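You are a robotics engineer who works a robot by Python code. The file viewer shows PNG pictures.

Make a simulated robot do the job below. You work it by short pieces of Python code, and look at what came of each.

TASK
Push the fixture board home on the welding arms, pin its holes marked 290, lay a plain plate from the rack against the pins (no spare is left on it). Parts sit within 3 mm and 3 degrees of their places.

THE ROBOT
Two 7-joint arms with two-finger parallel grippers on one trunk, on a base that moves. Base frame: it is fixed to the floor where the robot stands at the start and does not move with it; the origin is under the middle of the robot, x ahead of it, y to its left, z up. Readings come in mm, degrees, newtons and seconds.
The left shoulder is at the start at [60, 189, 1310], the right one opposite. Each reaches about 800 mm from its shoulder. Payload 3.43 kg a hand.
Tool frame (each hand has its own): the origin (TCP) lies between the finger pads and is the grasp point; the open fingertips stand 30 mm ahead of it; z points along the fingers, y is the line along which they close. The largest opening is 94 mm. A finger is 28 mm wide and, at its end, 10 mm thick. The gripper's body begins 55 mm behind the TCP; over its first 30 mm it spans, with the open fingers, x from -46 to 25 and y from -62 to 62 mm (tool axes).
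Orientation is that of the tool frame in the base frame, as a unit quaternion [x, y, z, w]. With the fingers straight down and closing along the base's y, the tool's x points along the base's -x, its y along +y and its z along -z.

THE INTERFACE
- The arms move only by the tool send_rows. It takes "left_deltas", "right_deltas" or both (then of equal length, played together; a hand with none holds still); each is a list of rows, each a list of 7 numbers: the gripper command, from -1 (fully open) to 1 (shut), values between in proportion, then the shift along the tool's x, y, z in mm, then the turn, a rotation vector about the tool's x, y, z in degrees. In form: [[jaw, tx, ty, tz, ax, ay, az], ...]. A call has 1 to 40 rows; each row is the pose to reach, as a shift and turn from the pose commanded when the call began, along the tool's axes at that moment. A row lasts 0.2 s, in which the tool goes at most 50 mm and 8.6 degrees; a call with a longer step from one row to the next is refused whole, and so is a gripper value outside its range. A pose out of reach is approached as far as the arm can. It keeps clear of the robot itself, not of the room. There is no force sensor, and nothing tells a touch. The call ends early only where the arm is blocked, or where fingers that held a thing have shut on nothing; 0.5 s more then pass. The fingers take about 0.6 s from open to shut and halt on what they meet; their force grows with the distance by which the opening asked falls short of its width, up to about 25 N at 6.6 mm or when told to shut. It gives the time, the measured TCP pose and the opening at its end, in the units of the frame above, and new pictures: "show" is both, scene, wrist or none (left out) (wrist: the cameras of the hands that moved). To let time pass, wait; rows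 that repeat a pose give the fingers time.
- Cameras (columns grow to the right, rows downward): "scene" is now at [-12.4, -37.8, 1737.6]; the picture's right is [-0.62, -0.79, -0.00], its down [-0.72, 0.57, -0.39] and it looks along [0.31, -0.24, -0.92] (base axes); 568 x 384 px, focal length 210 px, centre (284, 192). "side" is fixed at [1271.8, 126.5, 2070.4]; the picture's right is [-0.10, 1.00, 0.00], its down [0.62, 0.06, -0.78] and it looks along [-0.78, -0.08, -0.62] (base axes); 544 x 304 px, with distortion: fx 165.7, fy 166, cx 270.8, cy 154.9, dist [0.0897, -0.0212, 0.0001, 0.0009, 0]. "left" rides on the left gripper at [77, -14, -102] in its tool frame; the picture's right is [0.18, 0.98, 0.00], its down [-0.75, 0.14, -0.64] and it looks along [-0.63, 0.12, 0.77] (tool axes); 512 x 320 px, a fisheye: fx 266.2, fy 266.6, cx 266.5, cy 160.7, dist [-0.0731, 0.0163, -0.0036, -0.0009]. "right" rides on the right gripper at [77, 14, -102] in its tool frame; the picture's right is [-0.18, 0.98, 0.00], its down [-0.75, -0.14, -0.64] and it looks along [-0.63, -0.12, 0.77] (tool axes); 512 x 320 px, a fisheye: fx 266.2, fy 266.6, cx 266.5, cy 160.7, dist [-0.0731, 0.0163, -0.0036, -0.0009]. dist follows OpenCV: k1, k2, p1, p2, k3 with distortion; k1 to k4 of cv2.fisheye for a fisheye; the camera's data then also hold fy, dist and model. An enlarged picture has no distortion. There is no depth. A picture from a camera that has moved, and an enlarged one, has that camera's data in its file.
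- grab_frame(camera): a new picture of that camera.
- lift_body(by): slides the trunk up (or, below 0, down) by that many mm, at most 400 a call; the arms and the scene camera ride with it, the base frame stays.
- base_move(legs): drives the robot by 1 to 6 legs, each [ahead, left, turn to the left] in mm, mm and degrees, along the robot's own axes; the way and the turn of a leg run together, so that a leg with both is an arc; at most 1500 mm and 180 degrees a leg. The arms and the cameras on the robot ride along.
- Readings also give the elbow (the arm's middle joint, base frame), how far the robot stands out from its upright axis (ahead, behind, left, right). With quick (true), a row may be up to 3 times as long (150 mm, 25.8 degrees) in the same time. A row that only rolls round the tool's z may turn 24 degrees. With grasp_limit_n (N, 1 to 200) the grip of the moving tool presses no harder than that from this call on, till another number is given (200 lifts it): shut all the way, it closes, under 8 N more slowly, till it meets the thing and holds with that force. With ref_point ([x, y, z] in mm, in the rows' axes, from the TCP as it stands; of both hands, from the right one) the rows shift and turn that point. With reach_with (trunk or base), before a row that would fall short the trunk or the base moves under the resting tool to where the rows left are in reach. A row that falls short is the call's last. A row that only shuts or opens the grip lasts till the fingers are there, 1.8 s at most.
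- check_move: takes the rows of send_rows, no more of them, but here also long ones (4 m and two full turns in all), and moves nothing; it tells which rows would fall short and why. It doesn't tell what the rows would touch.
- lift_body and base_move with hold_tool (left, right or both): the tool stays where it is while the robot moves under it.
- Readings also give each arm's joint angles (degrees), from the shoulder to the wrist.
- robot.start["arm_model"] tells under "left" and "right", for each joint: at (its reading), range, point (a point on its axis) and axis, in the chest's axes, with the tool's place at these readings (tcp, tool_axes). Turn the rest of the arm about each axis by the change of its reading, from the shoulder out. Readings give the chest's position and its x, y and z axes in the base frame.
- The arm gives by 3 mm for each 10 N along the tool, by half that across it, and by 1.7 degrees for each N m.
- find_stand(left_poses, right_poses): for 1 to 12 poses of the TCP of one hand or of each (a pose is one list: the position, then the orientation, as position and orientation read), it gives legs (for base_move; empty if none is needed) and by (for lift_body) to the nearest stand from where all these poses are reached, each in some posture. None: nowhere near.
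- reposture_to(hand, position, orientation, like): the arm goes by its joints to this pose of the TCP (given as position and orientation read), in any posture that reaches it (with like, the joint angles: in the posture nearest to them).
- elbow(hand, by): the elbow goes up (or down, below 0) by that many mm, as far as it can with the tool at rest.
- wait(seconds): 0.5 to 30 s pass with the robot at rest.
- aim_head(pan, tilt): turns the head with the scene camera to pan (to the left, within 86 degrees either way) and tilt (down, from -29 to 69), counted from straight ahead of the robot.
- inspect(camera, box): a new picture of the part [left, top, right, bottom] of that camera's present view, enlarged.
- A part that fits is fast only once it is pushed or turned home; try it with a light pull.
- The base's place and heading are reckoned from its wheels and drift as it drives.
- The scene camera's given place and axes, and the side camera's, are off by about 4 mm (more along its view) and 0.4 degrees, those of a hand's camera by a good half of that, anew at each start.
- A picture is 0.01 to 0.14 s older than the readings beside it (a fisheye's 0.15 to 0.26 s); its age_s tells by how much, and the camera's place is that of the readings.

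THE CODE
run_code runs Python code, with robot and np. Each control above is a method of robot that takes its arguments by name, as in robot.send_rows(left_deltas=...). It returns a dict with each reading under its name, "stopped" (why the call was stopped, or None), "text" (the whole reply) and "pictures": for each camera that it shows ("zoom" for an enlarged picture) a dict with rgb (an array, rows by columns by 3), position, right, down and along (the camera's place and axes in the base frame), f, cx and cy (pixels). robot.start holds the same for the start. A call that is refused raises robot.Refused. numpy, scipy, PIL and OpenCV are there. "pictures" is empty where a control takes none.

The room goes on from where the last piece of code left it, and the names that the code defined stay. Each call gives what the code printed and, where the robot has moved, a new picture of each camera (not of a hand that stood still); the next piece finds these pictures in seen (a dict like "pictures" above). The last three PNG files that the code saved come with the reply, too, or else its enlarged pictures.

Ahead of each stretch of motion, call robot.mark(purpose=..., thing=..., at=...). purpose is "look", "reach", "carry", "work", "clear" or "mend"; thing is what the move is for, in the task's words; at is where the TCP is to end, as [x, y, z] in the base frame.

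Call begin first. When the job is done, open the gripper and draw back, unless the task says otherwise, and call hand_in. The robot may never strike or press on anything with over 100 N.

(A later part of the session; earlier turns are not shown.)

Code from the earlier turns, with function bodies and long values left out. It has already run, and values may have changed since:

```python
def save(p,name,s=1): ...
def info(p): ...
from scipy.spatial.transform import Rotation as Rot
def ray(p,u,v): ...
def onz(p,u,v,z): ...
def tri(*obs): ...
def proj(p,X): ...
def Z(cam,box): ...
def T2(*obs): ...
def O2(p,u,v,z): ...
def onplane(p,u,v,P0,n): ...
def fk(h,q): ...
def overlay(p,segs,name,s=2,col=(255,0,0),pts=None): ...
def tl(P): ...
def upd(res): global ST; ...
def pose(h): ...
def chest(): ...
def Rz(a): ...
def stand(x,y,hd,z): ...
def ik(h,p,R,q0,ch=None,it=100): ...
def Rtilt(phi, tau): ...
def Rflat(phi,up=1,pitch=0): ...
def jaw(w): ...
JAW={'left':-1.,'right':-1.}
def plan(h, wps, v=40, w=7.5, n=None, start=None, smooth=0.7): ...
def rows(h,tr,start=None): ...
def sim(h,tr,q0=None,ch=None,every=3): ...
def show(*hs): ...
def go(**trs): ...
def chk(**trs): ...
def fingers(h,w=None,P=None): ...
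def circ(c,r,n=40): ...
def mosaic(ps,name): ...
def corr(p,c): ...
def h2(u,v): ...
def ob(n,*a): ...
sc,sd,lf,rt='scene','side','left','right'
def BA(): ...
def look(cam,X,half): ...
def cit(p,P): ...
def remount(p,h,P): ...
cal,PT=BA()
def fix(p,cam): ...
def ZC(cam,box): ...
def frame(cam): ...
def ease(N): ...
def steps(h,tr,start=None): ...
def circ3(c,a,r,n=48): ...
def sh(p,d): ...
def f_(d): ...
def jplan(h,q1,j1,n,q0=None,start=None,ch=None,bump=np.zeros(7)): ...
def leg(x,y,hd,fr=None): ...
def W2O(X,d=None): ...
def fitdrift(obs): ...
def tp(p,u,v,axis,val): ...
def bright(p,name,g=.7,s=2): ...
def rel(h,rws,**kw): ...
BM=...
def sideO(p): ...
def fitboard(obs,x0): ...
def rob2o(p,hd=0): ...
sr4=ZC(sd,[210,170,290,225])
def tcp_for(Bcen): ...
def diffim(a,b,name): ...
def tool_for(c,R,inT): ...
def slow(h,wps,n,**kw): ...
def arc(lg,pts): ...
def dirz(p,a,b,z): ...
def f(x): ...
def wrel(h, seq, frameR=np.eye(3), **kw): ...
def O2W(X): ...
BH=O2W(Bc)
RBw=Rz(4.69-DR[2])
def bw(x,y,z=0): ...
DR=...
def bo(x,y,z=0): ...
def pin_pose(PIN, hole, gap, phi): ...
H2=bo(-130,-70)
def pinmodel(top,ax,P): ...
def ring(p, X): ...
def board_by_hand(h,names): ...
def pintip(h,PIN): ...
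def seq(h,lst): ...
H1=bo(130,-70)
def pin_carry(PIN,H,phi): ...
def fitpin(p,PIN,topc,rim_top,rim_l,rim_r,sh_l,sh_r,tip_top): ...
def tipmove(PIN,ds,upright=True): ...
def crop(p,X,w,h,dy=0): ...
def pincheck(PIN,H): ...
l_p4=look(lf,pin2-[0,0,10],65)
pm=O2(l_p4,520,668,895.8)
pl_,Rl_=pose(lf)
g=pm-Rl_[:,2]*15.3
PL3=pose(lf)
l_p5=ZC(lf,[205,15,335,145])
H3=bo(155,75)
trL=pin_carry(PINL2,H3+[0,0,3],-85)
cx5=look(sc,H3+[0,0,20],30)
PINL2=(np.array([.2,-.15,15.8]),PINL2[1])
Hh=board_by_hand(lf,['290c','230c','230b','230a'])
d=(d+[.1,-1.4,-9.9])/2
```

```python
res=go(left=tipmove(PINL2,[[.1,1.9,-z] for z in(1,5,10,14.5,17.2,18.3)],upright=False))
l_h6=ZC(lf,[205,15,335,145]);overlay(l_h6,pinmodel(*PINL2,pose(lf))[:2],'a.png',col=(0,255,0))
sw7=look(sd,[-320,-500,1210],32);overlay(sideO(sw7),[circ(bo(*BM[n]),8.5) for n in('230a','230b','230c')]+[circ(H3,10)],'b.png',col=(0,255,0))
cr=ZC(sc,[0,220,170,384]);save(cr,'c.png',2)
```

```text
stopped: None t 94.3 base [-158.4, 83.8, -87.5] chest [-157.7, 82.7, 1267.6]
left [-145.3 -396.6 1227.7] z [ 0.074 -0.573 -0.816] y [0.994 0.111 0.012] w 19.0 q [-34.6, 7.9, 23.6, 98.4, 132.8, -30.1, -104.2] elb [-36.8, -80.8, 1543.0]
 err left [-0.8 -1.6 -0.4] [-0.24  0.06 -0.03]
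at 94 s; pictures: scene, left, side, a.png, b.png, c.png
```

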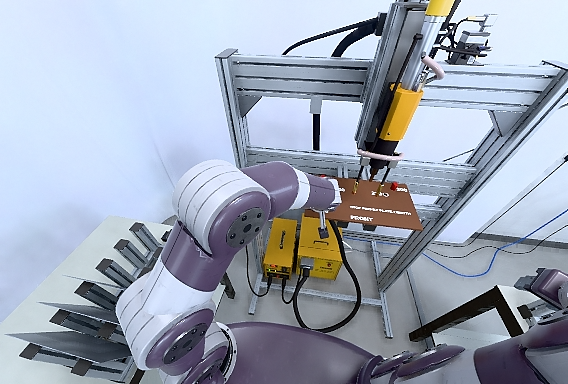

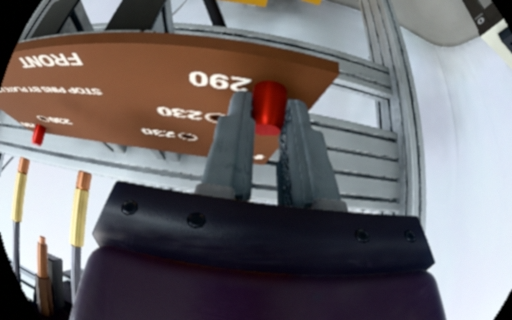

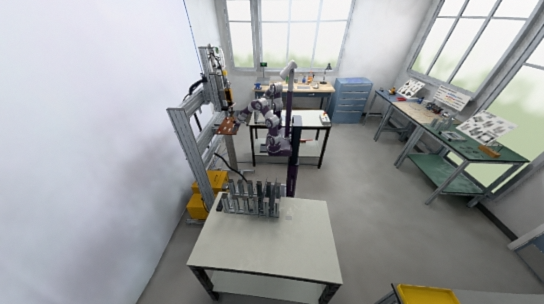

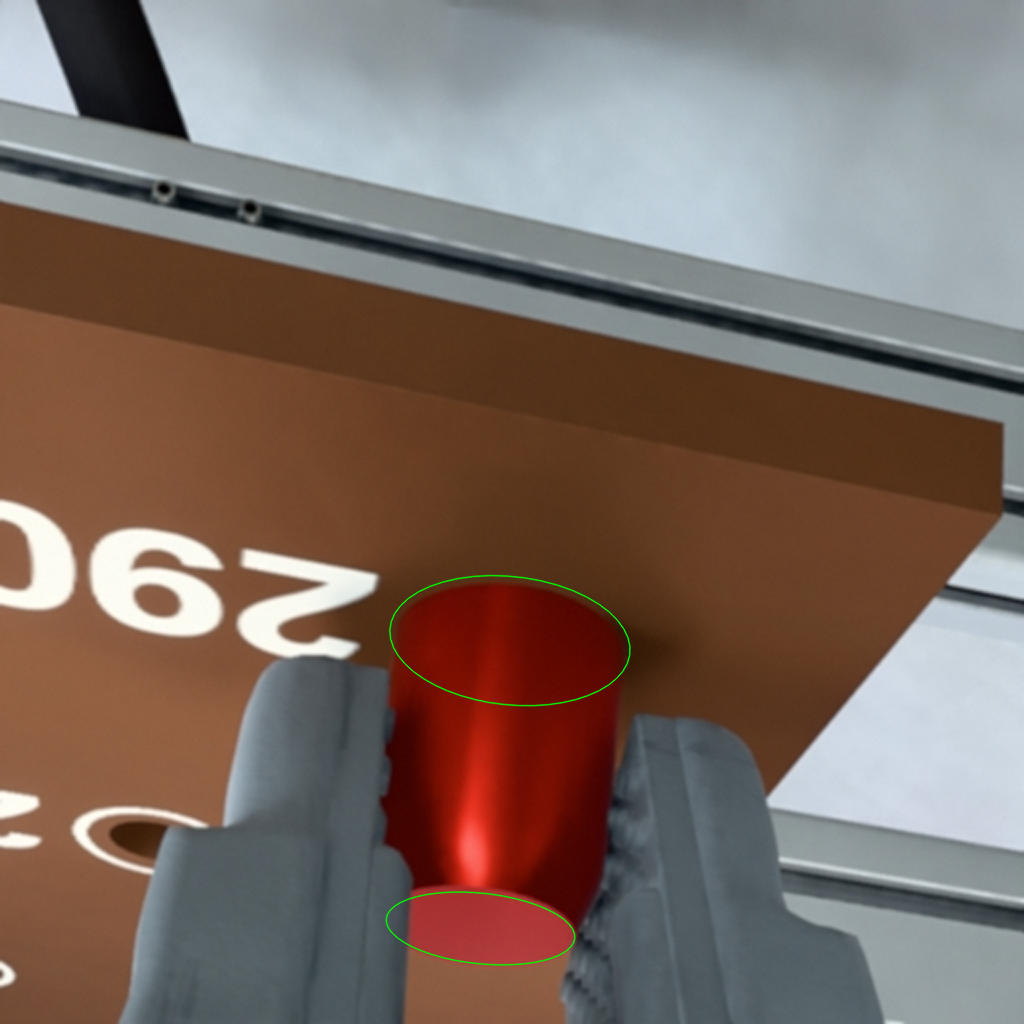

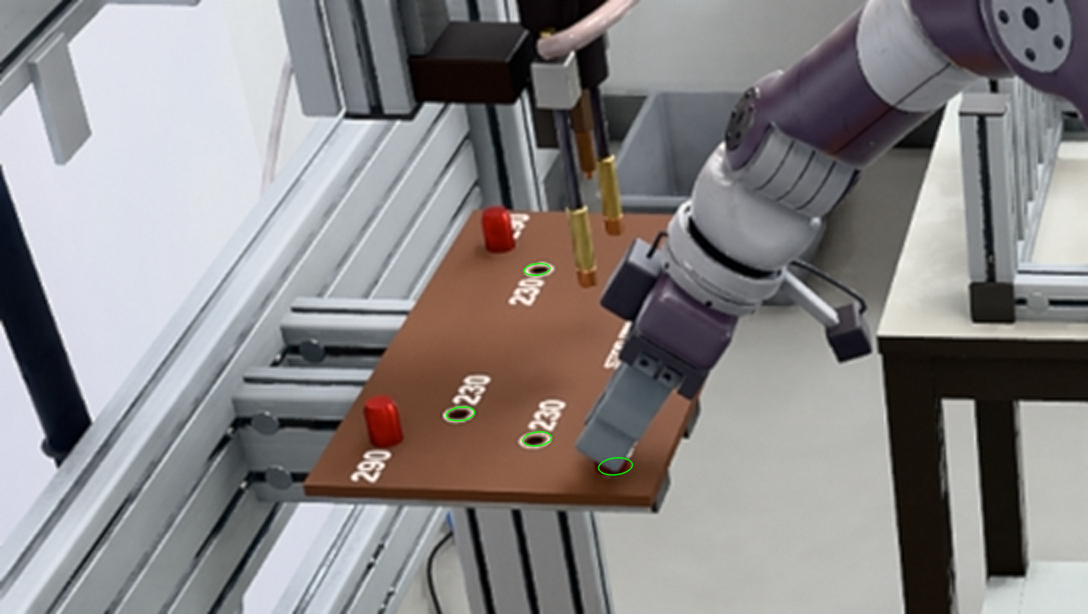

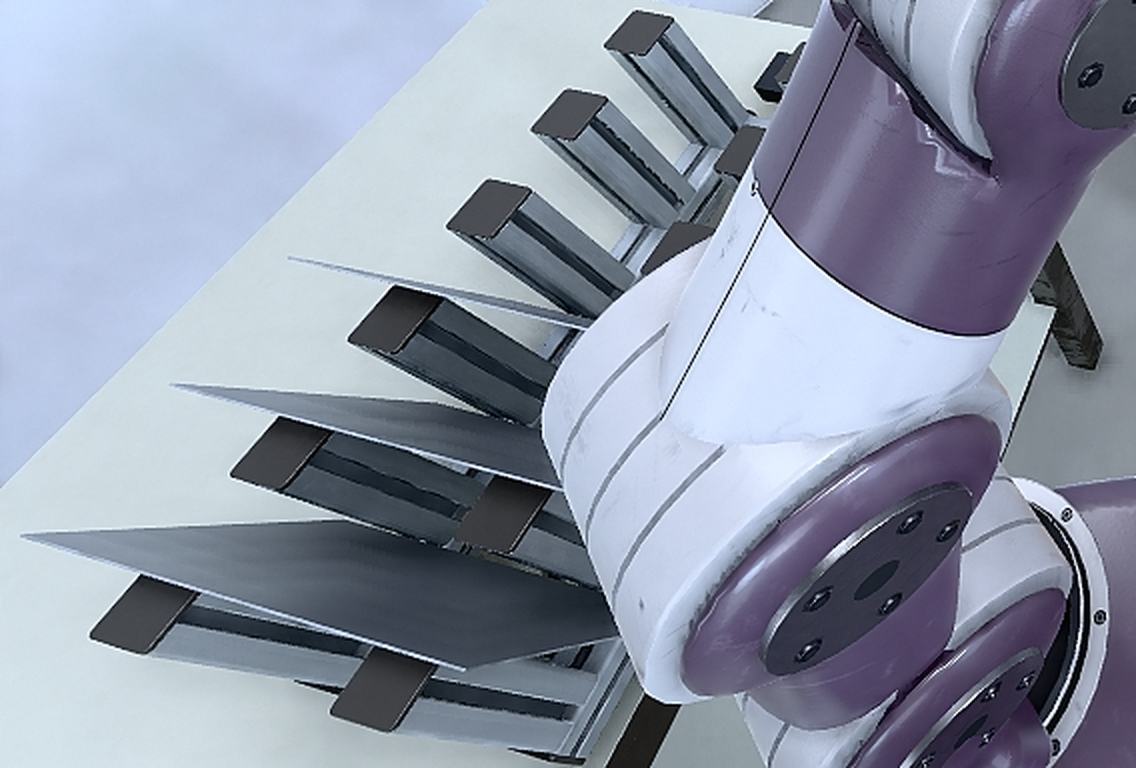

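```python
sr5=ZC(sd,[235,170,290,225])
far=T2((sideO(sr4),559,373),(cr,288,258));print(far,O2(cr,288,258,1077),W2O(PT['P1tn']),O2(cr,20,535,1077),O2(cr,466,668,1077),W2O(PT['P3tn']),W2O(PT['P3tf']))
a=W2O(PT['P1tn']);b=O2(cr,288,258,1077);topc=(a+b)/2;ux=(b-a)/np.linalg.norm(b-a);print(topc,np.linalg.norm(b-a),np.degrees(np.arctan2(ux[1],ux[0])))
yawP=np.degrees(np.arctan2(ux[1],ux[0]))
Rg=Rz(yawP)@Rot.from_euler('x',-13.4,degrees=True).as_matrix()@Rtilt(0,0);print(Rg.round(3))
gP=topc+Rg[:,2]*44;preP=topc-Rg[:,2]*52
qpre,e=ik(lf,preP,Rg,[80,30,10,100,17,45,-18]);print(qpre.round(),e,ik(lf,gP,Rg,qpre))
pl_,Rl_=pose(lf);j=jaw(42);JAW[lf]=j
trL=[(pl_,Rl_,j),(pl_-Rl_[:,2]*14,Rl_,j),(pl_-Rl_[:,2]*40+[4,0,0],Rl_,j)]
q1=sim(lf,trL,every=0)[-1]
t2=jplan(lf,qpre,jaw(36),21,q0=q1,start=trL[-1][:2],bump=[0,-12,0,10,0,0,0])
trL+=t2
print(steps(lf,trL));sim(lf,trL,every=1);chk(left=trL+[(gP,Rg,j)])
```

```text
(array([ 594.6,  -60.7, 1078.6]), [0.8, 0.8]) [ 596.2  -60.2 1077. ] [ 307.10972978  -65.45768104 1076.91293367] [ 592.6   99.1 1077. ] [ 303.   93. 1077.] [ 303.83343206   94.02753282 1076.96443631] [ 591.3954749    99.41828966 1077.38329307]
[ 451.65486489  -62.82884052 1076.95646683] 289.13809006598547 1.0419227398817479
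[[-1.    -0.018  0.004]
 [-0.018  0.973 -0.232]
 [ 0.    -0.232 -0.973]]
[83. 31.  9. 98. 20. 43. -9.] 0.019217847896764853 (array([ 79.54979865,  40.98650282,  14.16902053,  94.63172239,  26.47366627,  30.77922606, -13.97317121]), 0.0024741255996171014)
(24, np.float64(54.9), np.float64(7.9))
0 [-145. -397. 1228.] [ -35.    9.   23.   98.  133.  -30. -104.] err 0.0 elb [ -38.  -84. 1541.] wr [-160. -279. 1395.]
1 [-146. -389. 1239.] [ -35.    7.   22.   99.  134.  -32. -106.] err 0.0 elb [ -35.  -75. 1547.] wr [-161. -271. 1406.]
2 [-144. -374. 1260.] [ -36.    4.   21.  101.  137.  -34. -108.] err 0.0 elb [ -25.  -57. 1557.] wr [-159. -256. 1428.]
3 [-125. -387. 1265.] [ -33.    3.   22.  101.  134.  -32. -106.] err 0.0 elb [ -19.  -58. 1557.] wr [-143. -264. 1428.]
4 [ -86. -409. 1274.] [ -27.    1.   23.  101.  129.  -29. -101.] err 0.0 elb [  -7.  -58. 1557.] wr [-109. -277. 1429.]
5 [ -46. -426. 1282.] [-21.  -1.  25. 101. 124. -25. -98.] err 0.0 elb [   4.  -58. 1557.] wr [ -74. -286. 1429.]
6 [  -6. -438. 1289.] [-15.  -2.  27. 101. 120. -21. -94.] err 0.0 elb [  14.  -57. 1556.] wr [ -39. -292. 1429.]
7 [  34. -445. 1294.] [ -9.  -4.  29. 100. 116. -17. -92.] err 0.0 elb [  24.  -55. 1556.] wr [  -4. -295. 1429.]
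8 [  72. -447. 1298.] [ -3.  -5.  30. 100. 114. -14. -90.] err 0.0 elb [  34.  -53. 1555.] wr [  31. -295. 1428.]
9 [ 111. -446. 1299.] [  3.  -5.  31. 100. 114. -10. -91.] err 0.0 elb [  43.  -53. 1555.] wr [  65. -292. 1427.]
10 [ 148. -441. 1297.] [  9.  -3.  28. 102. 115.  -5. -93.] err 0.0 elb [  52.  -54. 1557.] wr [  99. -288. 1425.]
11 [ 184. -432. 1294.] [ 15.   2.  20. 107. 117.  -1. -96.] err 0.0 elb [  63.  -57. 1562.] wr [ 133. -280. 1422.]
12 [ 220. -419. 1287.] [ 21.  14.  -2. 119. 113.   3. -93.] err 0.0 elb [  76.  -63. 1570.] wr [ 166. -271. 1419.]
13 [ 254. -403. 1279.] [ 27.  20. -12. 124.  91.   7. -72.] err 0.0 elb [  89.  -64. 1570.] wr [ 200. -259. 1415.]
14 [ 288. -382. 1268.] [ 33.  21. -12. 123.  78.  10. -60.] err 0.0 elb [ 103.  -64. 1567.] wr [ 233. -245. 1409.]
15 [ 320. -358. 1254.] [ 39.  23. -12. 122.  69.  14. -51.] err 0.0 elb [ 119.  -62. 1563.] wr [ 266. -228. 1403.]
16 [ 350. -329. 1239.] [ 45.  25. -12. 121.  61.  18. -45.] err 0.0 elb [ 136.  -60. 1559.] wr [ 298. -207. 1396.]
17 [ 377. -295. 1223.] [ 51.  27. -12. 119.  54.  21. -38.] err 0.0 elb [ 154.  -55. 1553.] wr [ 329. -184. 1388.]
18 [ 402. -256. 1205.] [ 57.  29. -11. 117.  47.  25. -32.] err 0.0 elb [ 173.  -48. 1547.] wr [ 358. -156. 1379.]
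19 [ 422. -213. 1186.] [ 63.  32. -11. 115.  40.  29. -27.] err 0.0 elb [ 192.  -38. 1539.] wr [ 386. -125. 1368.]
20 [ 438. -166. 1167.] [ 69.  35. -11. 113.  34.  33. -21.] err 0.0 elb [ 211.  -25. 1530.] wr [ 410.  -91. 1356.]
21 [ 448. -115. 1149.] [ 75.  37. -11. 111.  28.  37. -16.] err 0.0 elb [ 228.   -9. 1521.] wr [ 431.  -53. 1343.]
22 [ 451.  -73. 1134.] [ 80.  40. -11. 110.  23.  40. -12.] err 0.0 elb [ 241.    6. 1512.] wr [ 445.  -20. 1333.]
23 [ 451.  -51. 1128.] [ 83.  41. -10. 109.  20.  41.  -9.] err 0.0 elb [ 247.   14. 1508.] wr [ 451.   -3. 1327.]
every row is in reach
at 94 s; pictures: scene, side, 269_zoom.png
```

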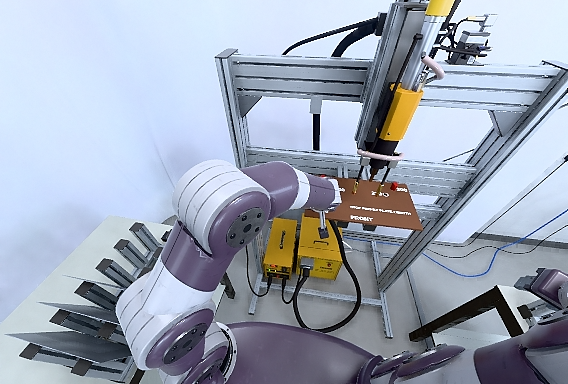

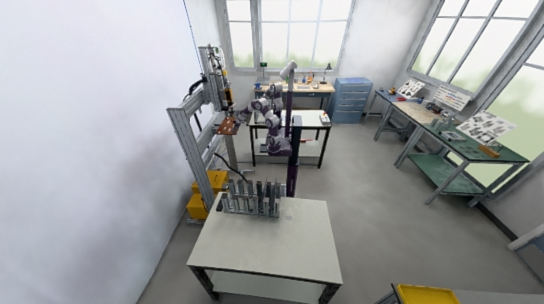

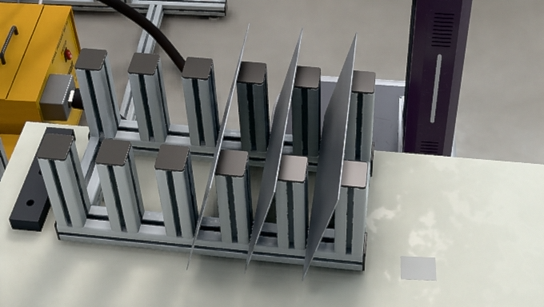

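```python
JAW[lf]=j
trL=trL[:3]+jplan(lf,qpre,jaw(36),24,q0=q1,start=trL[2][:2],bump=[0,-12,0,10,0,0,0])
print(steps(lf,trL));t=robot.check_move(left_deltas=rows(lf,trL))['text'];print(t)
if 'every row' in t:
    robot.mark(purpose='reach',thing='plain plate',at=gP.round().tolist())
    res=go(left=trL)
    l_q1=ZC(lf,[120,0,400,200]);overlay(l_q1,fingers(lf)+[np.linspace(a+ux*80,b,20)],'a.png',col=(0,255,0))
    s_q1=look(sd,O2W(topc),26);overlay(sideO(s_q1),fingers(lf),'b.png',col=(0,255,0),pts=[a,b,topc])
    cx6=look(sc,W2O([-320,-500,1210]),75);overlay(cx6,[circ(H+[0,0,25.5],7.5) for H in(H1,H2,H3)]+[circ(bo(*BM[n]),8.5) for n in('230a','230b','230c')],'c.png',col=(0,255,0))
```

```text
(27, np.float64(48.0), np.float64(6.9))
every row is in reach
stopped: None t 101.1 base [-158.4, 83.8, -87.5] chest [-155.7, 81.9, 1266.2]
left [ 450.9  -49.3 1127. ] z [ 0.002 -0.224 -0.974] y [-0.018  0.974 -0.224] w 35.6 q [82.8, 38.8, -6.6, 106.2, 19.6, 42.0, -9.0] elb [244.9, 11.6, 1507.4]
 err left [-0.5  1.5 -0.5] [ 0.43  0.13 -0.02]
at 101 s; pictures: scene, left, side, a.png, b.png, c.png
```

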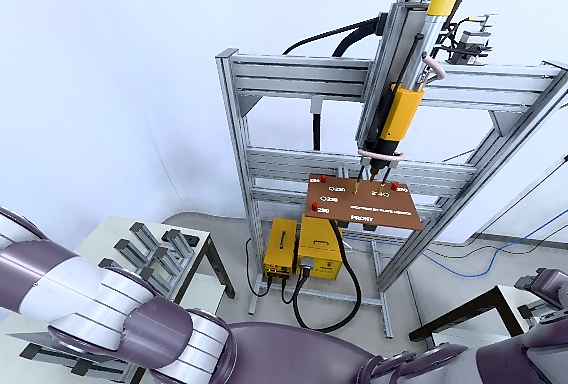

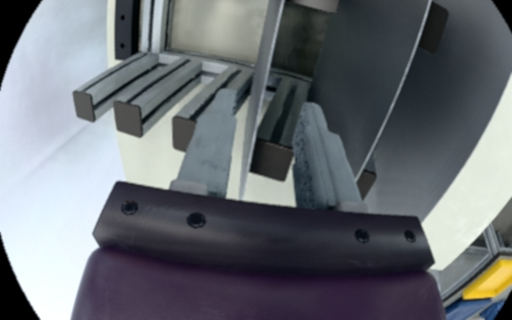

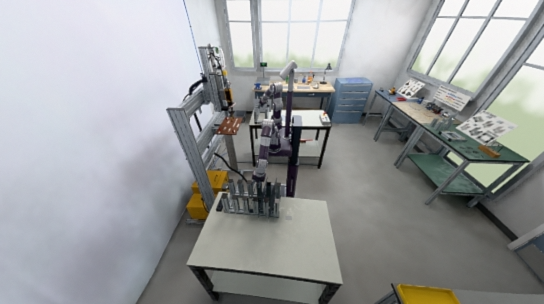

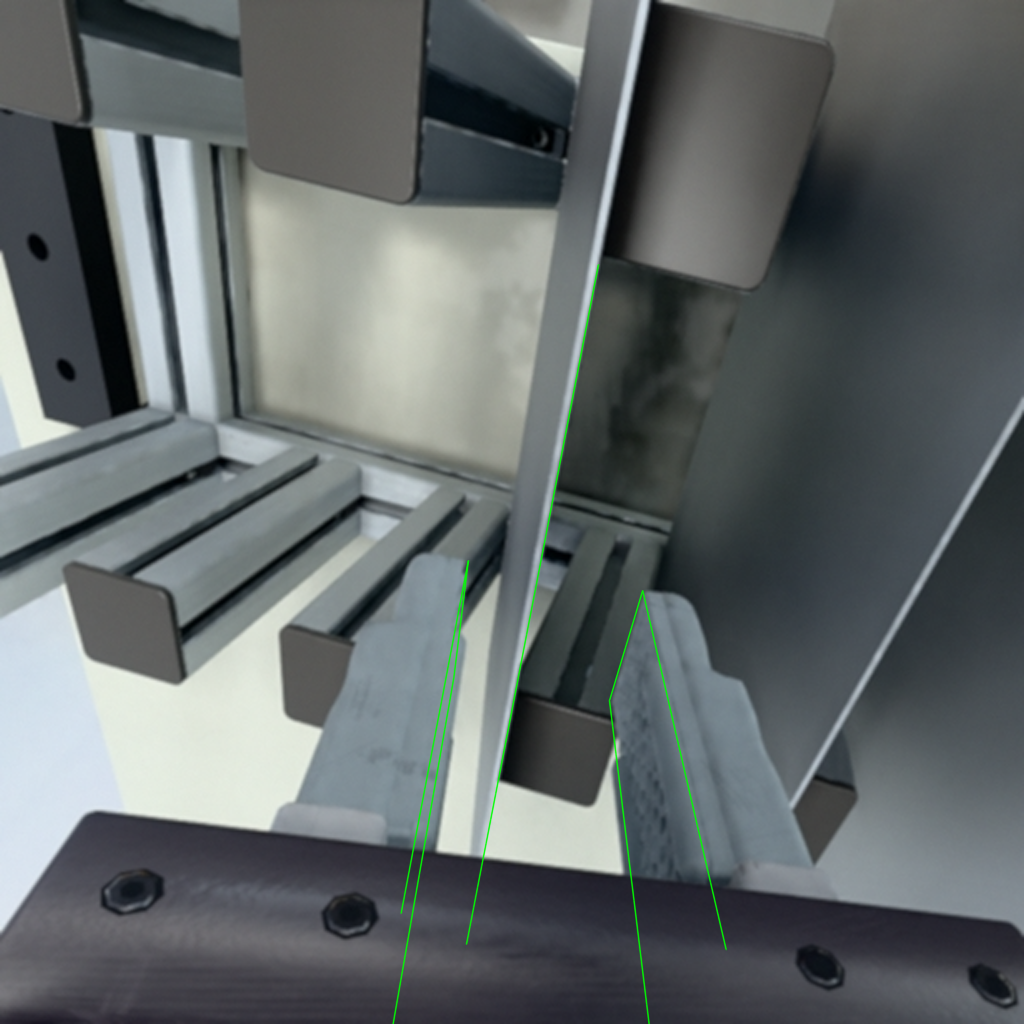

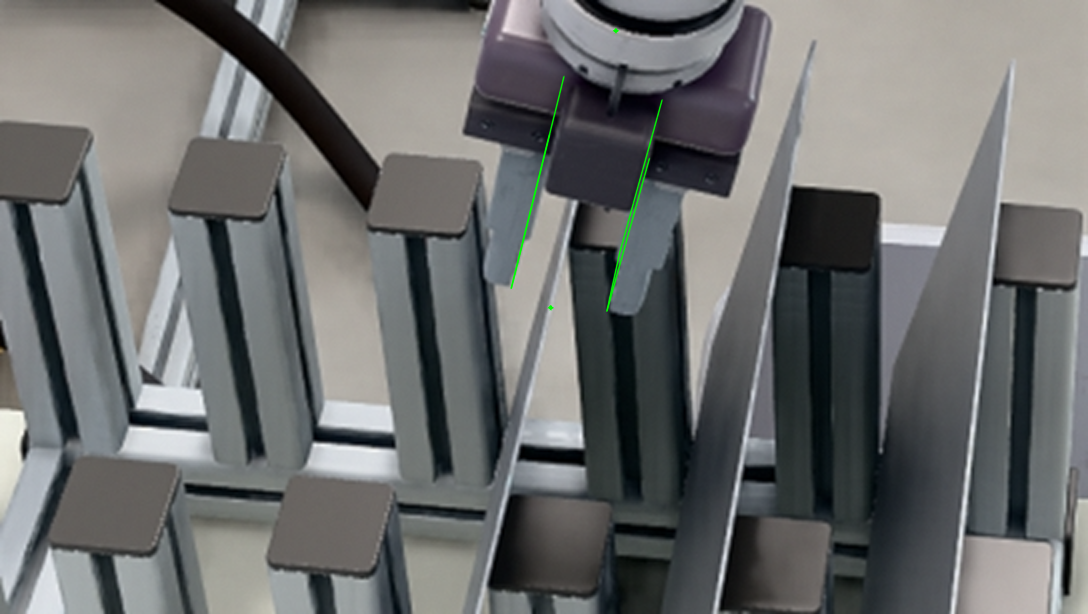

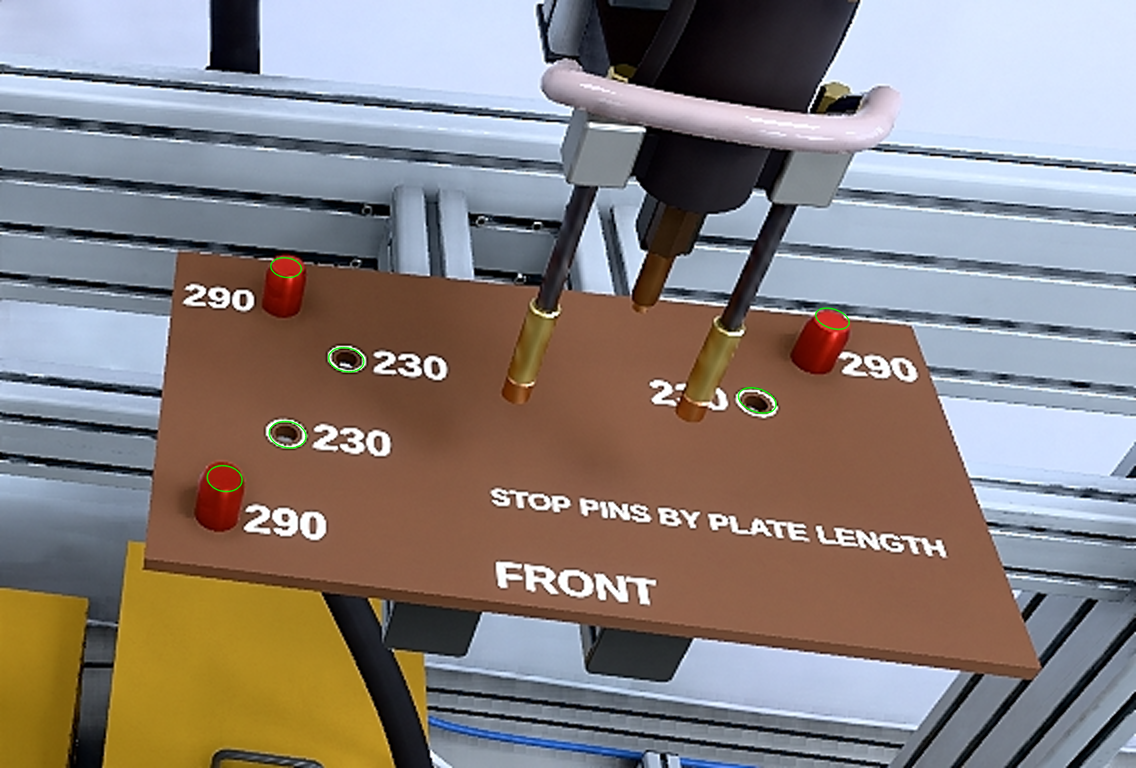

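```python
pl_,Rl_=pose(lf);zt=(Rl_.T@(topc-pl_));print(zt)
tops=[tp(l_q1,*uv,2,zt[2]) for uv in[(638,0),(651,0),(594,260),(543,530),(499,760)]];bots=[tp(l_q1,*uv,2,zt[2]+202) for uv in[(592,0),(540,330),(497,610)]]
print(tops,bots)
yt=np.mean([t[1] for t in tops[2:]]);yb=np.mean([t[1] for t in bots[1:]])+1;sl=(yb-yt)/202;print(yt,yb,np.degrees(sl))
assert abs(yt)<5 and abs(sl)<.04
ax_=-np.degrees(sl);zg=zt[2]+44;yg=yt+sl*44;j=jaw(30)
res=rel(lf,[[j,zt[0]*.5,yt*.7,14,ax_*.5,0,0],[j,zt[0],yt,48,ax_,0,0],[jaw(26),zt[0],yg,80,ax_,0,0],[jaw(22),zt[0],yg,zg-3,ax_,0,0],[jaw(20),zt[0],yg,zg,ax_,0,0],[1,zt[0],yg,zg,ax_,0,0]])
PLq=pose(lf);l_q2=ZC(lf,[120,0,400,200]);save(l_q2,'a.png',2);s_q2=look(sd,O2W(topc),30);overlay(sideO(s_q2),fingers(lf),'b.png',col=(0,255,0),pts=[a,b,topc])
```

```text
[-0.61459741 -1.9629233  51.80466929]
[array([96.7, -3.6, 51.8]), array([97.1, -1.7, 51.8]), array([64.4, -2.8, 51.8]), array([13.9, -2.7, 51.8]), array([-55.2,  -2.7,  51.8])] [array([121.8,  -5.4, 253.8]), array([ 20.6,  -5.3, 253.8]), array([-118.7,   -4.6,  253.8])]
-2.733333333333333 -3.9499999999999993 -0.34509834195173333
stopped: None t 103.0 base [-158.4, 83.8, -87.5] chest [-156.2, 82.8, 1266.7]
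left [ 452.7  -74.4 1032.3] z [-0.004 -0.231 -0.973] y [-0.017  0.973 -0.23 ] w 5.9 q [79.5, 48.8, -1.0, 102.9, 26.9, 30.4, -14.5] elb [292.1, -3.0, 1453.1]
at 103 s; pictures: scene, left, side, a.png, b.png
```

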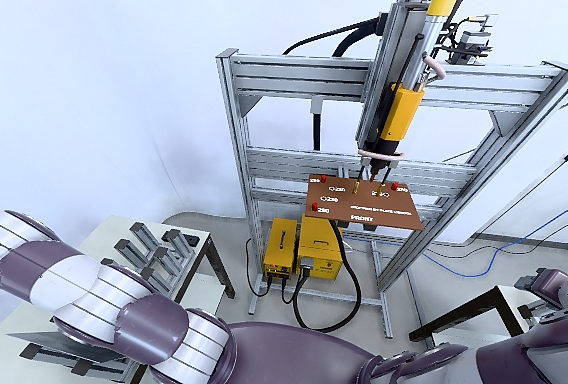

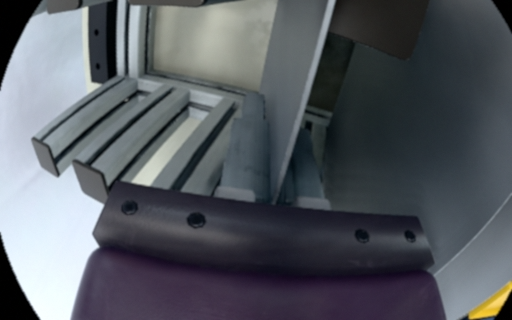

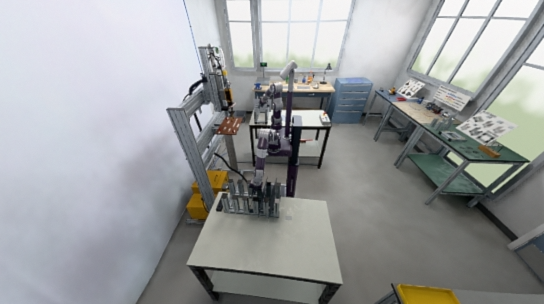

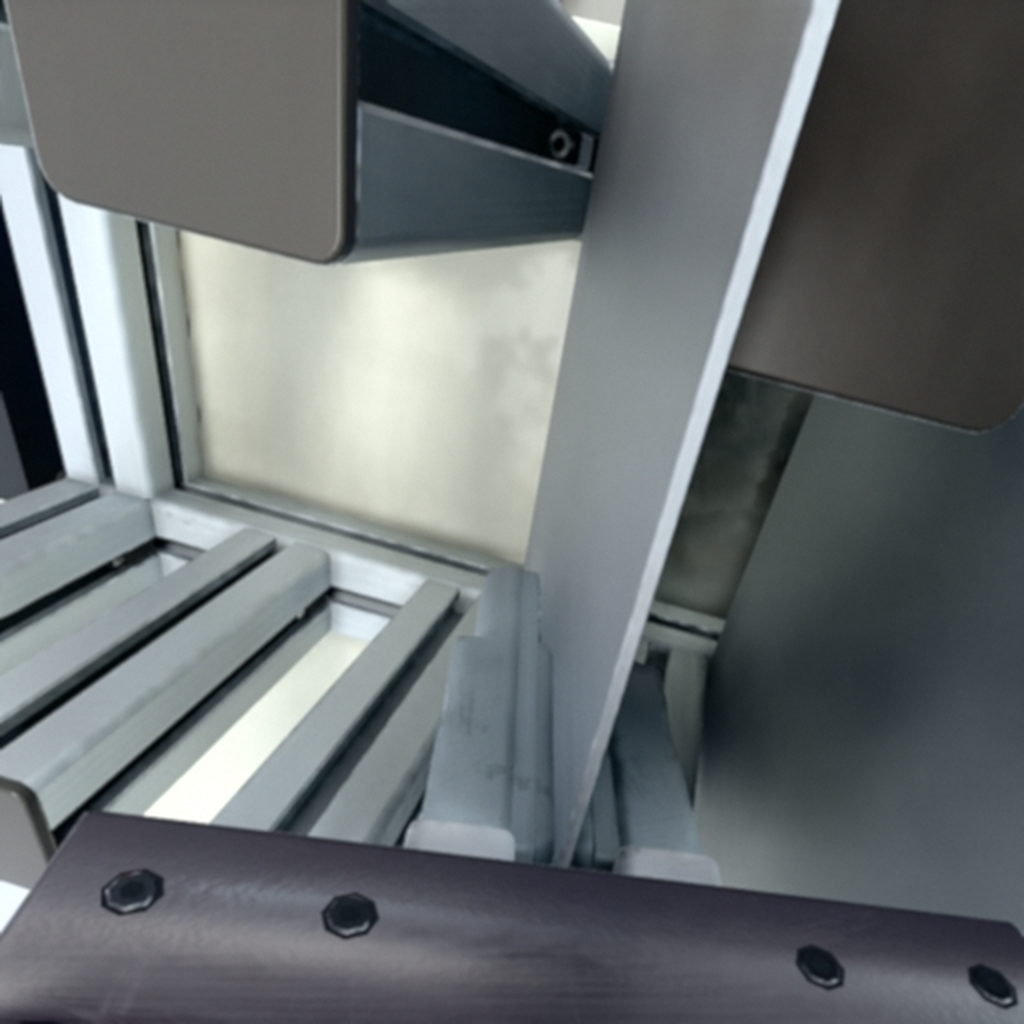

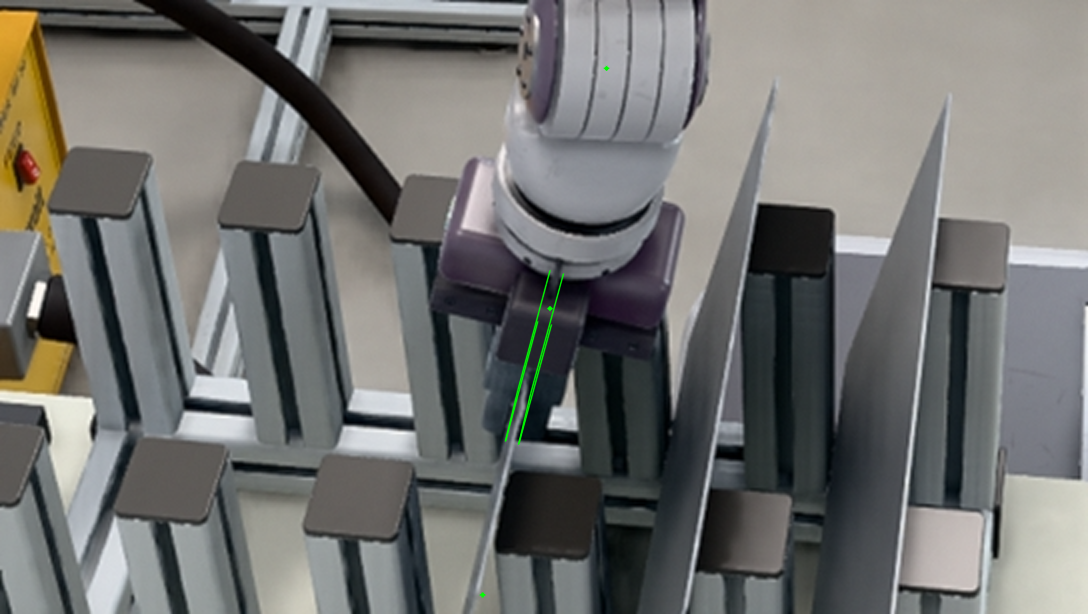

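```python
pl_,Rl_=pose(lf)
PC=np.array([[145,0,-44],[145,0,158],[-145,0,158],[-145,0,-44.]])
def Ry(a): return Rot.from_euler('y',a,degrees=True).as_matrix()
R1=Rl_@Ry(-12)
trL=slow(lf,[(pl_+Rl_@[0,-3,-40],Rl_,1.),(pl_+Rl_@[20,-8,-130],Rl_@Ry(-5),1.),(pl_+Rl_@[55,-16,-235],R1,1.)],11,smooth=.6)
print(steps(lf,trL));Qs=sim(lf,trL,every=2);chk(left=trL);print((trL[-1][0]+PC@R1.T).round())
st2=stand(-260,230,-87.5,1267);dB=np.array([-260+158.4,230-83.8,0])
RBo=Rz(DR[2])@RBw;yb_=np.degrees(np.arctan2(RBo[1,0],RBo[0,0]));print(yb_)
Rf=Rflat(yb_-90,-1,0);Rc=Rflat(yb_-90,-1,-10);pc=bo(-12,100,50)-Rc[:,2]*158
qc,e=ik(lf,pc,Rc,[-50,10,20,115,50,-70,70],st2);print(pc,qc.round(),e,ik(lf,bo(0,150,1),Rf,qc,st2),ik(lf,bo(0,135,1),Rf,qc,st2))
t2=jplan(lf,qc,1.,28,q0=Qs[-1],start=(trL[-1][0]+dB,R1),ch=st2)
print(steps(lf,t2,start=(trL[-1][0]+dB,R1)));sim(lf,t2,q0=Qs[-1],ch=st2,every=3)
for p,R,j in t2[::3]: print((p+PC@R.T).round().tolist())
```

```text
(11, np.float64(31.7), np.float64(2.0))
0 [ 453.  -74. 1037.] [ 79.  48.  -1. 103.  27.  30. -14.] err 0.0 elb [ 292.   -3. 1455.] wr [ 453.  -26. 1236.]
2 [ 451.  -68. 1075.] [ 80.  43.  -3. 106.  24.  34. -12.] err 0.0 elb [ 273.    3. 1481.] wr [ 449.  -20. 1274.]
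4 [ 439.  -57. 1135.] [ 81.  33.  -5. 112.  22.  36. -10.] err 0.0 elb [ 230.   12. 1521.] wr [ 427.  -10. 1334.]
6 [ 422.  -47. 1196.] [ 82.  23.  -7. 117.  19.  40.  -7.] err 0.0 elb [ 177.   20. 1555.] wr [ 397.   -1. 1394.]
8 [ 405.  -39. 1248.] [ 83.  15. -10. 120.  17.  44.  -5.] err 0.0 elb [ 128.   26. 1574.] wr [ 367.    7. 1444.]
10 [ 399.  -37. 1265.] [ 83.  13. -11. 121.  17.  45.  -4.] err 0.0 elb [ 112.   27. 1579.] wr [ 357.    9. 1461.]
every row is in reach
[[ 248.  -36. 1279.]
 [ 289.  -81. 1086.]
 [ 573.  -63. 1143.]
 [ 532.  -18. 1335.]]
4.539494003664549
[-324.99047615 -238.41504356 1266.06039681] [-54.  20.  20. 110.  65. -65.  62.] 0.0030885085664575838 (array([-41.03402958,  41.63956154,  23.27078662,  90.97703234,  45.69831176, -72.58809183,  72.9429701 ]), 0.0021136449061007773) (array([-39.62754025,  43.27119279,  22.23015078,  88.5498095 ,  44.71489893, -70.87174791,  72.01305109]), 0.006983119053567527)
(28, np.float64(36.4), np.float64(3.1))
0 [ 301.   92. 1264.] [ 81.  14. -11. 120.  18.  43.  -3.] err 0.0 elb [  12.  170. 1578.] wr [ 255.  141. 1458.]
3 [ 302.  -16. 1259.] [ 65.  16.  -9. 120.  23.  31.   4.] err 0.0 elb [  19.  144. 1574.] wr [ 240.   54. 1441.]
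6 [ 271. -120. 1257.] [ 50.  17.  -8. 120.  29.  18.  12.] err 0.0 elb [  17.  115. 1570.] wr [ 200.  -26. 1424.]
9 [ 211. -211. 1256.] [ 35.  19.  -7. 120.  37.   6.  17.] err 0.0 elb [   5.   84. 1565.] wr [ 138.  -93. 1407.]
12 [ 129. -281. 1256.] [ 19.  10.  15. 109.  47.  -5.  19.] err 0.0 elb [ -21.   62. 1552.] wr [  60. -141. 1389.]
15 [  32. -325. 1257.] [  4.   9.  22. 105.  49. -17.  30.] err 0.0 elb [ -53.   45. 1542.] wr [ -30. -166. 1371.]
18 [ -71. -339. 1258.] [-12.  10.  25. 104.  53. -29.  38.] err 0.0 elb [ -91.   36. 1534.] wr [-124. -165. 1353.]
21 [-173. -325. 1259.] [-27.  11.  28. 103.  58. -42.  46.] err 0.0 elb [-133.   38. 1526.] wr [-214. -138. 1334.]
24 [-266. -284. 1262.] [-43.  12.  31. 102.  62. -54.  54.] err 0.0 elb [-174.   53. 1516.] wr [-294.  -87. 1315.]
27 [-325. -238. 1266.] [-54.  13.  33. 102.  66. -64.  60.] err 0.0 elb [-202.   73. 1509.] wr [-341.  -37. 1302.]
[[150.0, 94.0, 1275.0], [194.0, 46.0, 1084.0], [477.0, 63.0, 1145.0], [432.0, 111.0, 1336.0]]
[[150.0, -9.0, 1254.0], [212.0, -78.0, 1075.0], [487.0, -62.0, 1163.0], [426.0, 7.0, 1342.0]]
[[120.0, -111.0, 1241.0], [190.0, -204.0, 1076.0], [461.0, -183.0, 1179.0], [391.0, -90.0, 1344.0]]
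[[62.0, -201.0, 1235.0], [133.0, -317.0, 1087.0], [402.0, -288.0, 1193.0], [330.0, -171.0, 1342.0]]
[[-20.0, -270.0, 1234.0], [48.0, -408.0, 1103.0], [318.0, -369.0, 1204.0], [249.0, -232.0, 1335.0]]
[[-118.0, -313.0, 1238.0], [-56.0, -469.0, 1125.0], [217.0, -424.0, 1212.0], [155.0, -268.0, 1325.0]]
[[-222.0, -325.0, 1244.0], [-169.0, -497.0, 1150.0], [109.0, -449.0, 1218.0], [56.0, -278.0, 1312.0]]
[[-324.0, -307.0, 1253.0], [-283.0, -491.0, 1179.0], [0.0, -446.0, 1224.0], [-41.0, -262.0, 1298.0]]
[[-416.0, -259.0, 1264.0], [-389.0, -452.0, 1212.0], [-101.0, -417.0, 1231.0], [-128.0, -224.0, 1284.0]]
[[-473.0, -207.0, 1274.0], [-457.0, -405.0, 1239.0], [-168.0, -382.0, 1239.0], [-184.0, -184.0, 1274.0]]
at 103 s; pictures: scene, side
```

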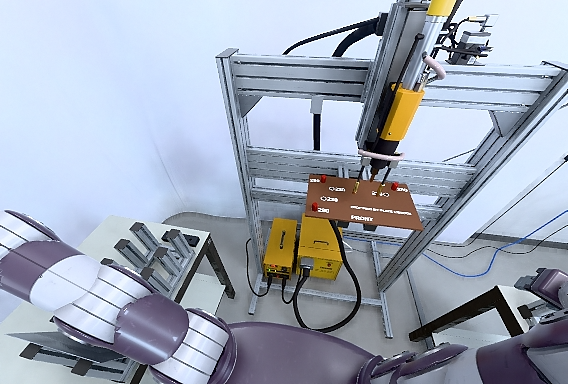

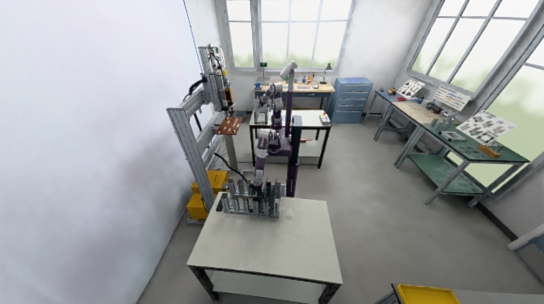

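```python
PE=np.vstack([np.linspace(PC[i],PC[(i+1)%4],25) for i in range(4)])
def boxd(P,lo,hi): return np.linalg.norm(np.maximum(np.maximum(np.array(lo)-P,P-np.array(hi)),0),axis=1).min()
def clear(tr,off=np.zeros(3)):
    out=[]
    for p,R,j in tr:
        Wd=O2W(p+off+PE@R.T);B=(Wd-BH)@RBw
        out.append([boxd(B,[-185,-104,-8],[185,104,0]),boxd(B,[145,65,-20],[165,85,26]),boxd(B,[-45,30,57],[45,50,400]),boxd(Wd,[330,-330,800],[535,115,1041]),boxd(Wd,[290,-8,1040],[583,85,1078]),boxd(Wd,[-800,-800,0],[200,-615,1600])])
    return np.array(out).min(0).round()
RA=t2[10][1];pA=np.array([235,-315,1285.])
trL=slow(lf,[(pl_+Rl_@[0,-3,-40],Rl_,1.),(pl_+Rl_@[15,-8,-130],Rl_@Ry(-4),1.),(pl_+Rl_@[45,-16,-250],Rl_@Ry(-13),1.),(pA,RA,1.)],22,smooth=.8)
print(steps(lf,trL),'board,pin,gun,posts,plates,frame',clear(trL),clear(trL[9:]));Qs=sim(lf,trL,every=2);chk(left=trL)
pc=bo(-12,112,50)-Rc[:,2]*158
t3=slow(lf,[([-100,-205,1275],Rflat(yb_-84,-1,-22),1.),(pc,Rc,1.)],20,start=(pA+dB,RA),smooth=2)
print(steps(lf,t3,start=(pA+dB,RA)),clear(t3));sim(lf,t3,q0=Qs[-1],ch=st2,every=2);
```

```text
(22, np.float64(32.4), np.float64(2.7)) board,pin,gun,posts,plates,frame [225. 243. 363.   0.  70. 178.] [225. 243. 363.  59. 101. 178.]
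0 [ 453.  -74. 1036.] [ 79.  48.  -1. 103.  27.  30. -14.] err 0.0 elb [ 292.   -3. 1454.] wr [ 453.  -26. 1235.]
2 [ 451.  -68. 1072.] [ 80.  43.  -3. 106.  24.  34. -12.] err 0.0 elb [ 274.    2. 1479.] wr [ 450.  -21. 1272.]
4 [ 443.  -57. 1132.] [ 81.  35.  -5. 110.  21.  38.  -9.] err 0.0 elb [ 235.   11. 1517.] wr [ 433.  -10. 1332.]
6 [ 430.  -47. 1195.] [ 82.  25.  -7. 115.  19.  41.  -7.] err 0.0 elb [ 185.   20. 1551.] wr [ 407.   -0. 1393.]
8 [ 414.  -41. 1252.] [ 83.  17. -10. 118.  18.  45.  -5.] err 0.0 elb [ 134.   25. 1573.] wr [ 376.    6. 1448.]
10 [ 388.  -67. 1279.] [ 79.  10. -11. 123.  20.  43.  -2.] err 0.0 elb [  94.   25. 1583.] wr [ 340.  -11. 1470.]
12 [ 356. -119. 1281.] [ 71.   5. -11. 129.  25.  37.   1.] err 0.0 elb [  67.   24. 1586.] wr [ 300.  -47. 1465.]
14 [ 322. -174. 1282.] [ 59.   1. -10. 134.  30.  29.   6.] err 0.0 elb [  49.   26. 1588.] wr [ 261.  -86. 1457.]
16 [ 288. -228. 1283.] [ 47.   0.  -9. 137.  32.  19.  13.] err 0.0 elb [  44.   26. 1588.] wr [ 223. -125. 1448.]
18 [ 256. -281. 1284.] [ 35.   2.  -9. 138.  28.   9.  26.] err 0.0 elb [  48.   18. 1587.] wr [ 186. -164. 1437.]
20 [ 237. -312. 1285.] [ 28.   4. -10. 138.   1.   3.  58.] err 0.0 elb [  52.    6. 1587.] wr [ 165. -187. 1431.]
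21 [ 235. -315. 1285.] [ 27.   5. -10. 138.  -7.   3.  66.] err 0.0 elb [  53.    5. 1586.] wr [ 163. -189. 1430.]
every row is in reach
(20, np.float64(29.1), np.float64(4.0)) [ 17.  36.  62. 183. 289. 229.]
0 [ 131. -169. 1285.] [ 27.   5. -10. 138.  -1.   2.  61.] err 0.0 elb [ -51.  151. 1587.] wr [  59.  -43. 1429.]
2 [  98. -174. 1284.] [ 22.  -3.   1. 136.  16.  -2.  49.] err 0.0 elb [ -58.  160. 1586.] wr [  33.  -37. 1421.]
4 [  43. -183. 1281.] [ 12.  -7.   5. 140.  21. -12.  56.] err 0.0 elb [ -65.  169. 1585.] wr [ -12.  -29. 1405.]
6 [ -12. -191. 1279.] [ -0.  -7.   7. 144.  29. -24.  60.] err 0.0 elb [ -67.  165. 1584.] wr [ -59.  -24. 1387.]
8 [ -68. -199. 1276.] [-14.  -5.  10. 144.  38. -36.  64.] err 0.0 elb [ -74.  147. 1581.] wr [-108.  -20. 1368.]
10 [-123. -206. 1274.] [-27.  -1.  12. 142.  46. -47.  67.] err 0.0 elb [ -93.  123. 1575.] wr [-157.  -19. 1351.]
12 [-180. -212. 1272.] [-38.   5.  13. 137.  53. -55.  68.] err 0.0 elb [-124.  100. 1566.] wr [-209.  -20. 1336.]
14 [-236. -218. 1270.] [-46.  12.  13. 130.  59. -60.  68.] err 0.0 elb [-158.   85. 1552.] wr [-259.  -21. 1322.]
16 [-291. -223. 1267.] [-53.  19.  12. 122.  63. -64.  66.] err 0.0 elb [-193.   75. 1536.] wr [-310.  -23. 1310.]
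18 [-323. -226. 1266.] [-56.  23.  11. 117.  65. -66.  64.] err 0.0 elb [-213.   70. 1524.] wr [-340.  -25. 1302.]
19 [-326. -226. 1266.] [-56.  24.  11. 117.  66. -66.  64.] err 0.0 elb [-214.   70. 1523.] wr [-342.  -25. 1302.]
at 103 s; pictures: scene, side
```

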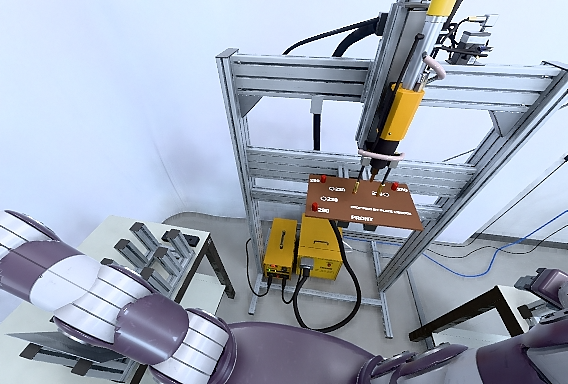

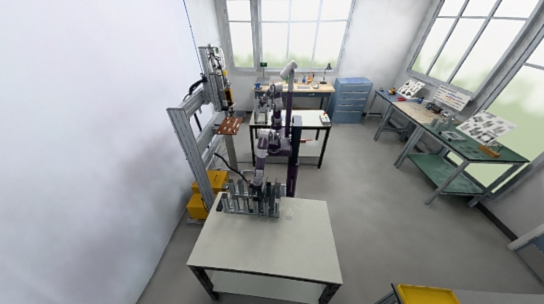

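```python
RA=t3[4][1];pA=np.array([185,-365,1285.])
trL=slow(lf,[(pl_+Rl_@[0,-3,-40],Rl_,1.),(pl_+Rl_@[15,-8,-130],Rl_@Ry(-4),1.),(pl_+Rl_@[40,-16,-250],Rl_@Ry(-13),1.),(pA,RA,1.)],24,smooth=.8)
print(steps(lf,trL),clear(trL),clear(trL[9:]));Qs=sim(lf,trL,every=3)
t=robot.check_move(left_deltas=rows(lf,trL))['text'];print(t)
if 'every row' in t and clear(trL[9:]).min()>30:
    robot.mark(purpose='carry',thing='plain plate',at=bo(-8,135,1).round().tolist())
    res=go(left=trL)
    l_q3=ZC(lf,[120,0,400,200]);save(l_q3,'a.png',2)
    def plate(P=None): p,R=P or pose(lf);return [p+np.vstack([PC,PC[:1]])@R.T]
    s_q3=look(sd,O2W(pA),42);overlay(sideO(s_q3),plate(),'b.png',col=(0,255,0))
```

```text
(24, np.float64(33.0), np.float64(3.0)) [173. 183. 298.   0.  70. 102.] [173. 183. 298.  61. 104. 102.]
0 [ 453.  -74. 1036.] [ 79.  48.  -1. 103.  27.  30. -14.] err 0.0 elb [ 292.   -3. 1455.] wr [ 453.  -26. 1236.]
3 [ 447.  -63. 1103.] [ 81.  39.  -4. 108.  23.  36. -11.] err 0.0 elb [ 255.    7. 1499.] wr [ 443.  -15. 1302.]
6 [ 431.  -47. 1197.] [ 82.  25.  -8. 115.  19.  42.  -7.] err 0.0 elb [ 184.   20. 1551.] wr [ 407.    0. 1395.]
9 [ 405.  -50. 1272.] [ 82.  13. -11. 119.  19.  46.  -4.] err 0.0 elb [ 114.   25. 1578.] wr [ 361.    2. 1465.]
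12 [ 353. -122. 1281.] [ 72.   5. -11. 129.  28.  39.  -1.] err 0.0 elb [  69.   24. 1586.] wr [ 304.  -43. 1464.]
15 [ 299. -200. 1282.] [ 56.   0.  -9. 137.  41.  28.   2.] err 0.0 elb [  45.   28. 1588.] wr [ 246.  -95. 1450.]
18 [ 243. -281. 1284.] [ 37.  -1.  -6. 139.  64.  13.  -6.] err 0.0 elb [  45.   22. 1587.] wr [ 189. -150. 1432.]
21 [ 195. -351. 1285.] [ 21. -16.  30. 117. 133.   3. -63.] err 0.0 elb [  48.    6. 1565.] wr [ 139. -201. 1413.]
23 [ 185. -365. 1285.] [ 19. -16.  33. 114. 162.   4. -90.] err 1.5 elb [  49.   -0. 1561.] wr [ 131. -211. 1410.]
every row is in reach
stopped: None t 108.5 base [-158.4, 83.8, -87.5] chest [-156.4, 80.8, 1265.8]
left [ 183.  -364.4 1283.6] z [ 0.273 -0.742 -0.613] y [ 0.074  0.651 -0.755] w 6.0 q [18.7, -17.9, 35.4, 112.9, 164.0, 2.9, -91.8] elb [44.0, 1.9, 1554.5]
 err left [-2.   0.6 -1.4] [0.56 0.05 0.08]
at 109 s; pictures: scene, left, side, a.png, b.png
```

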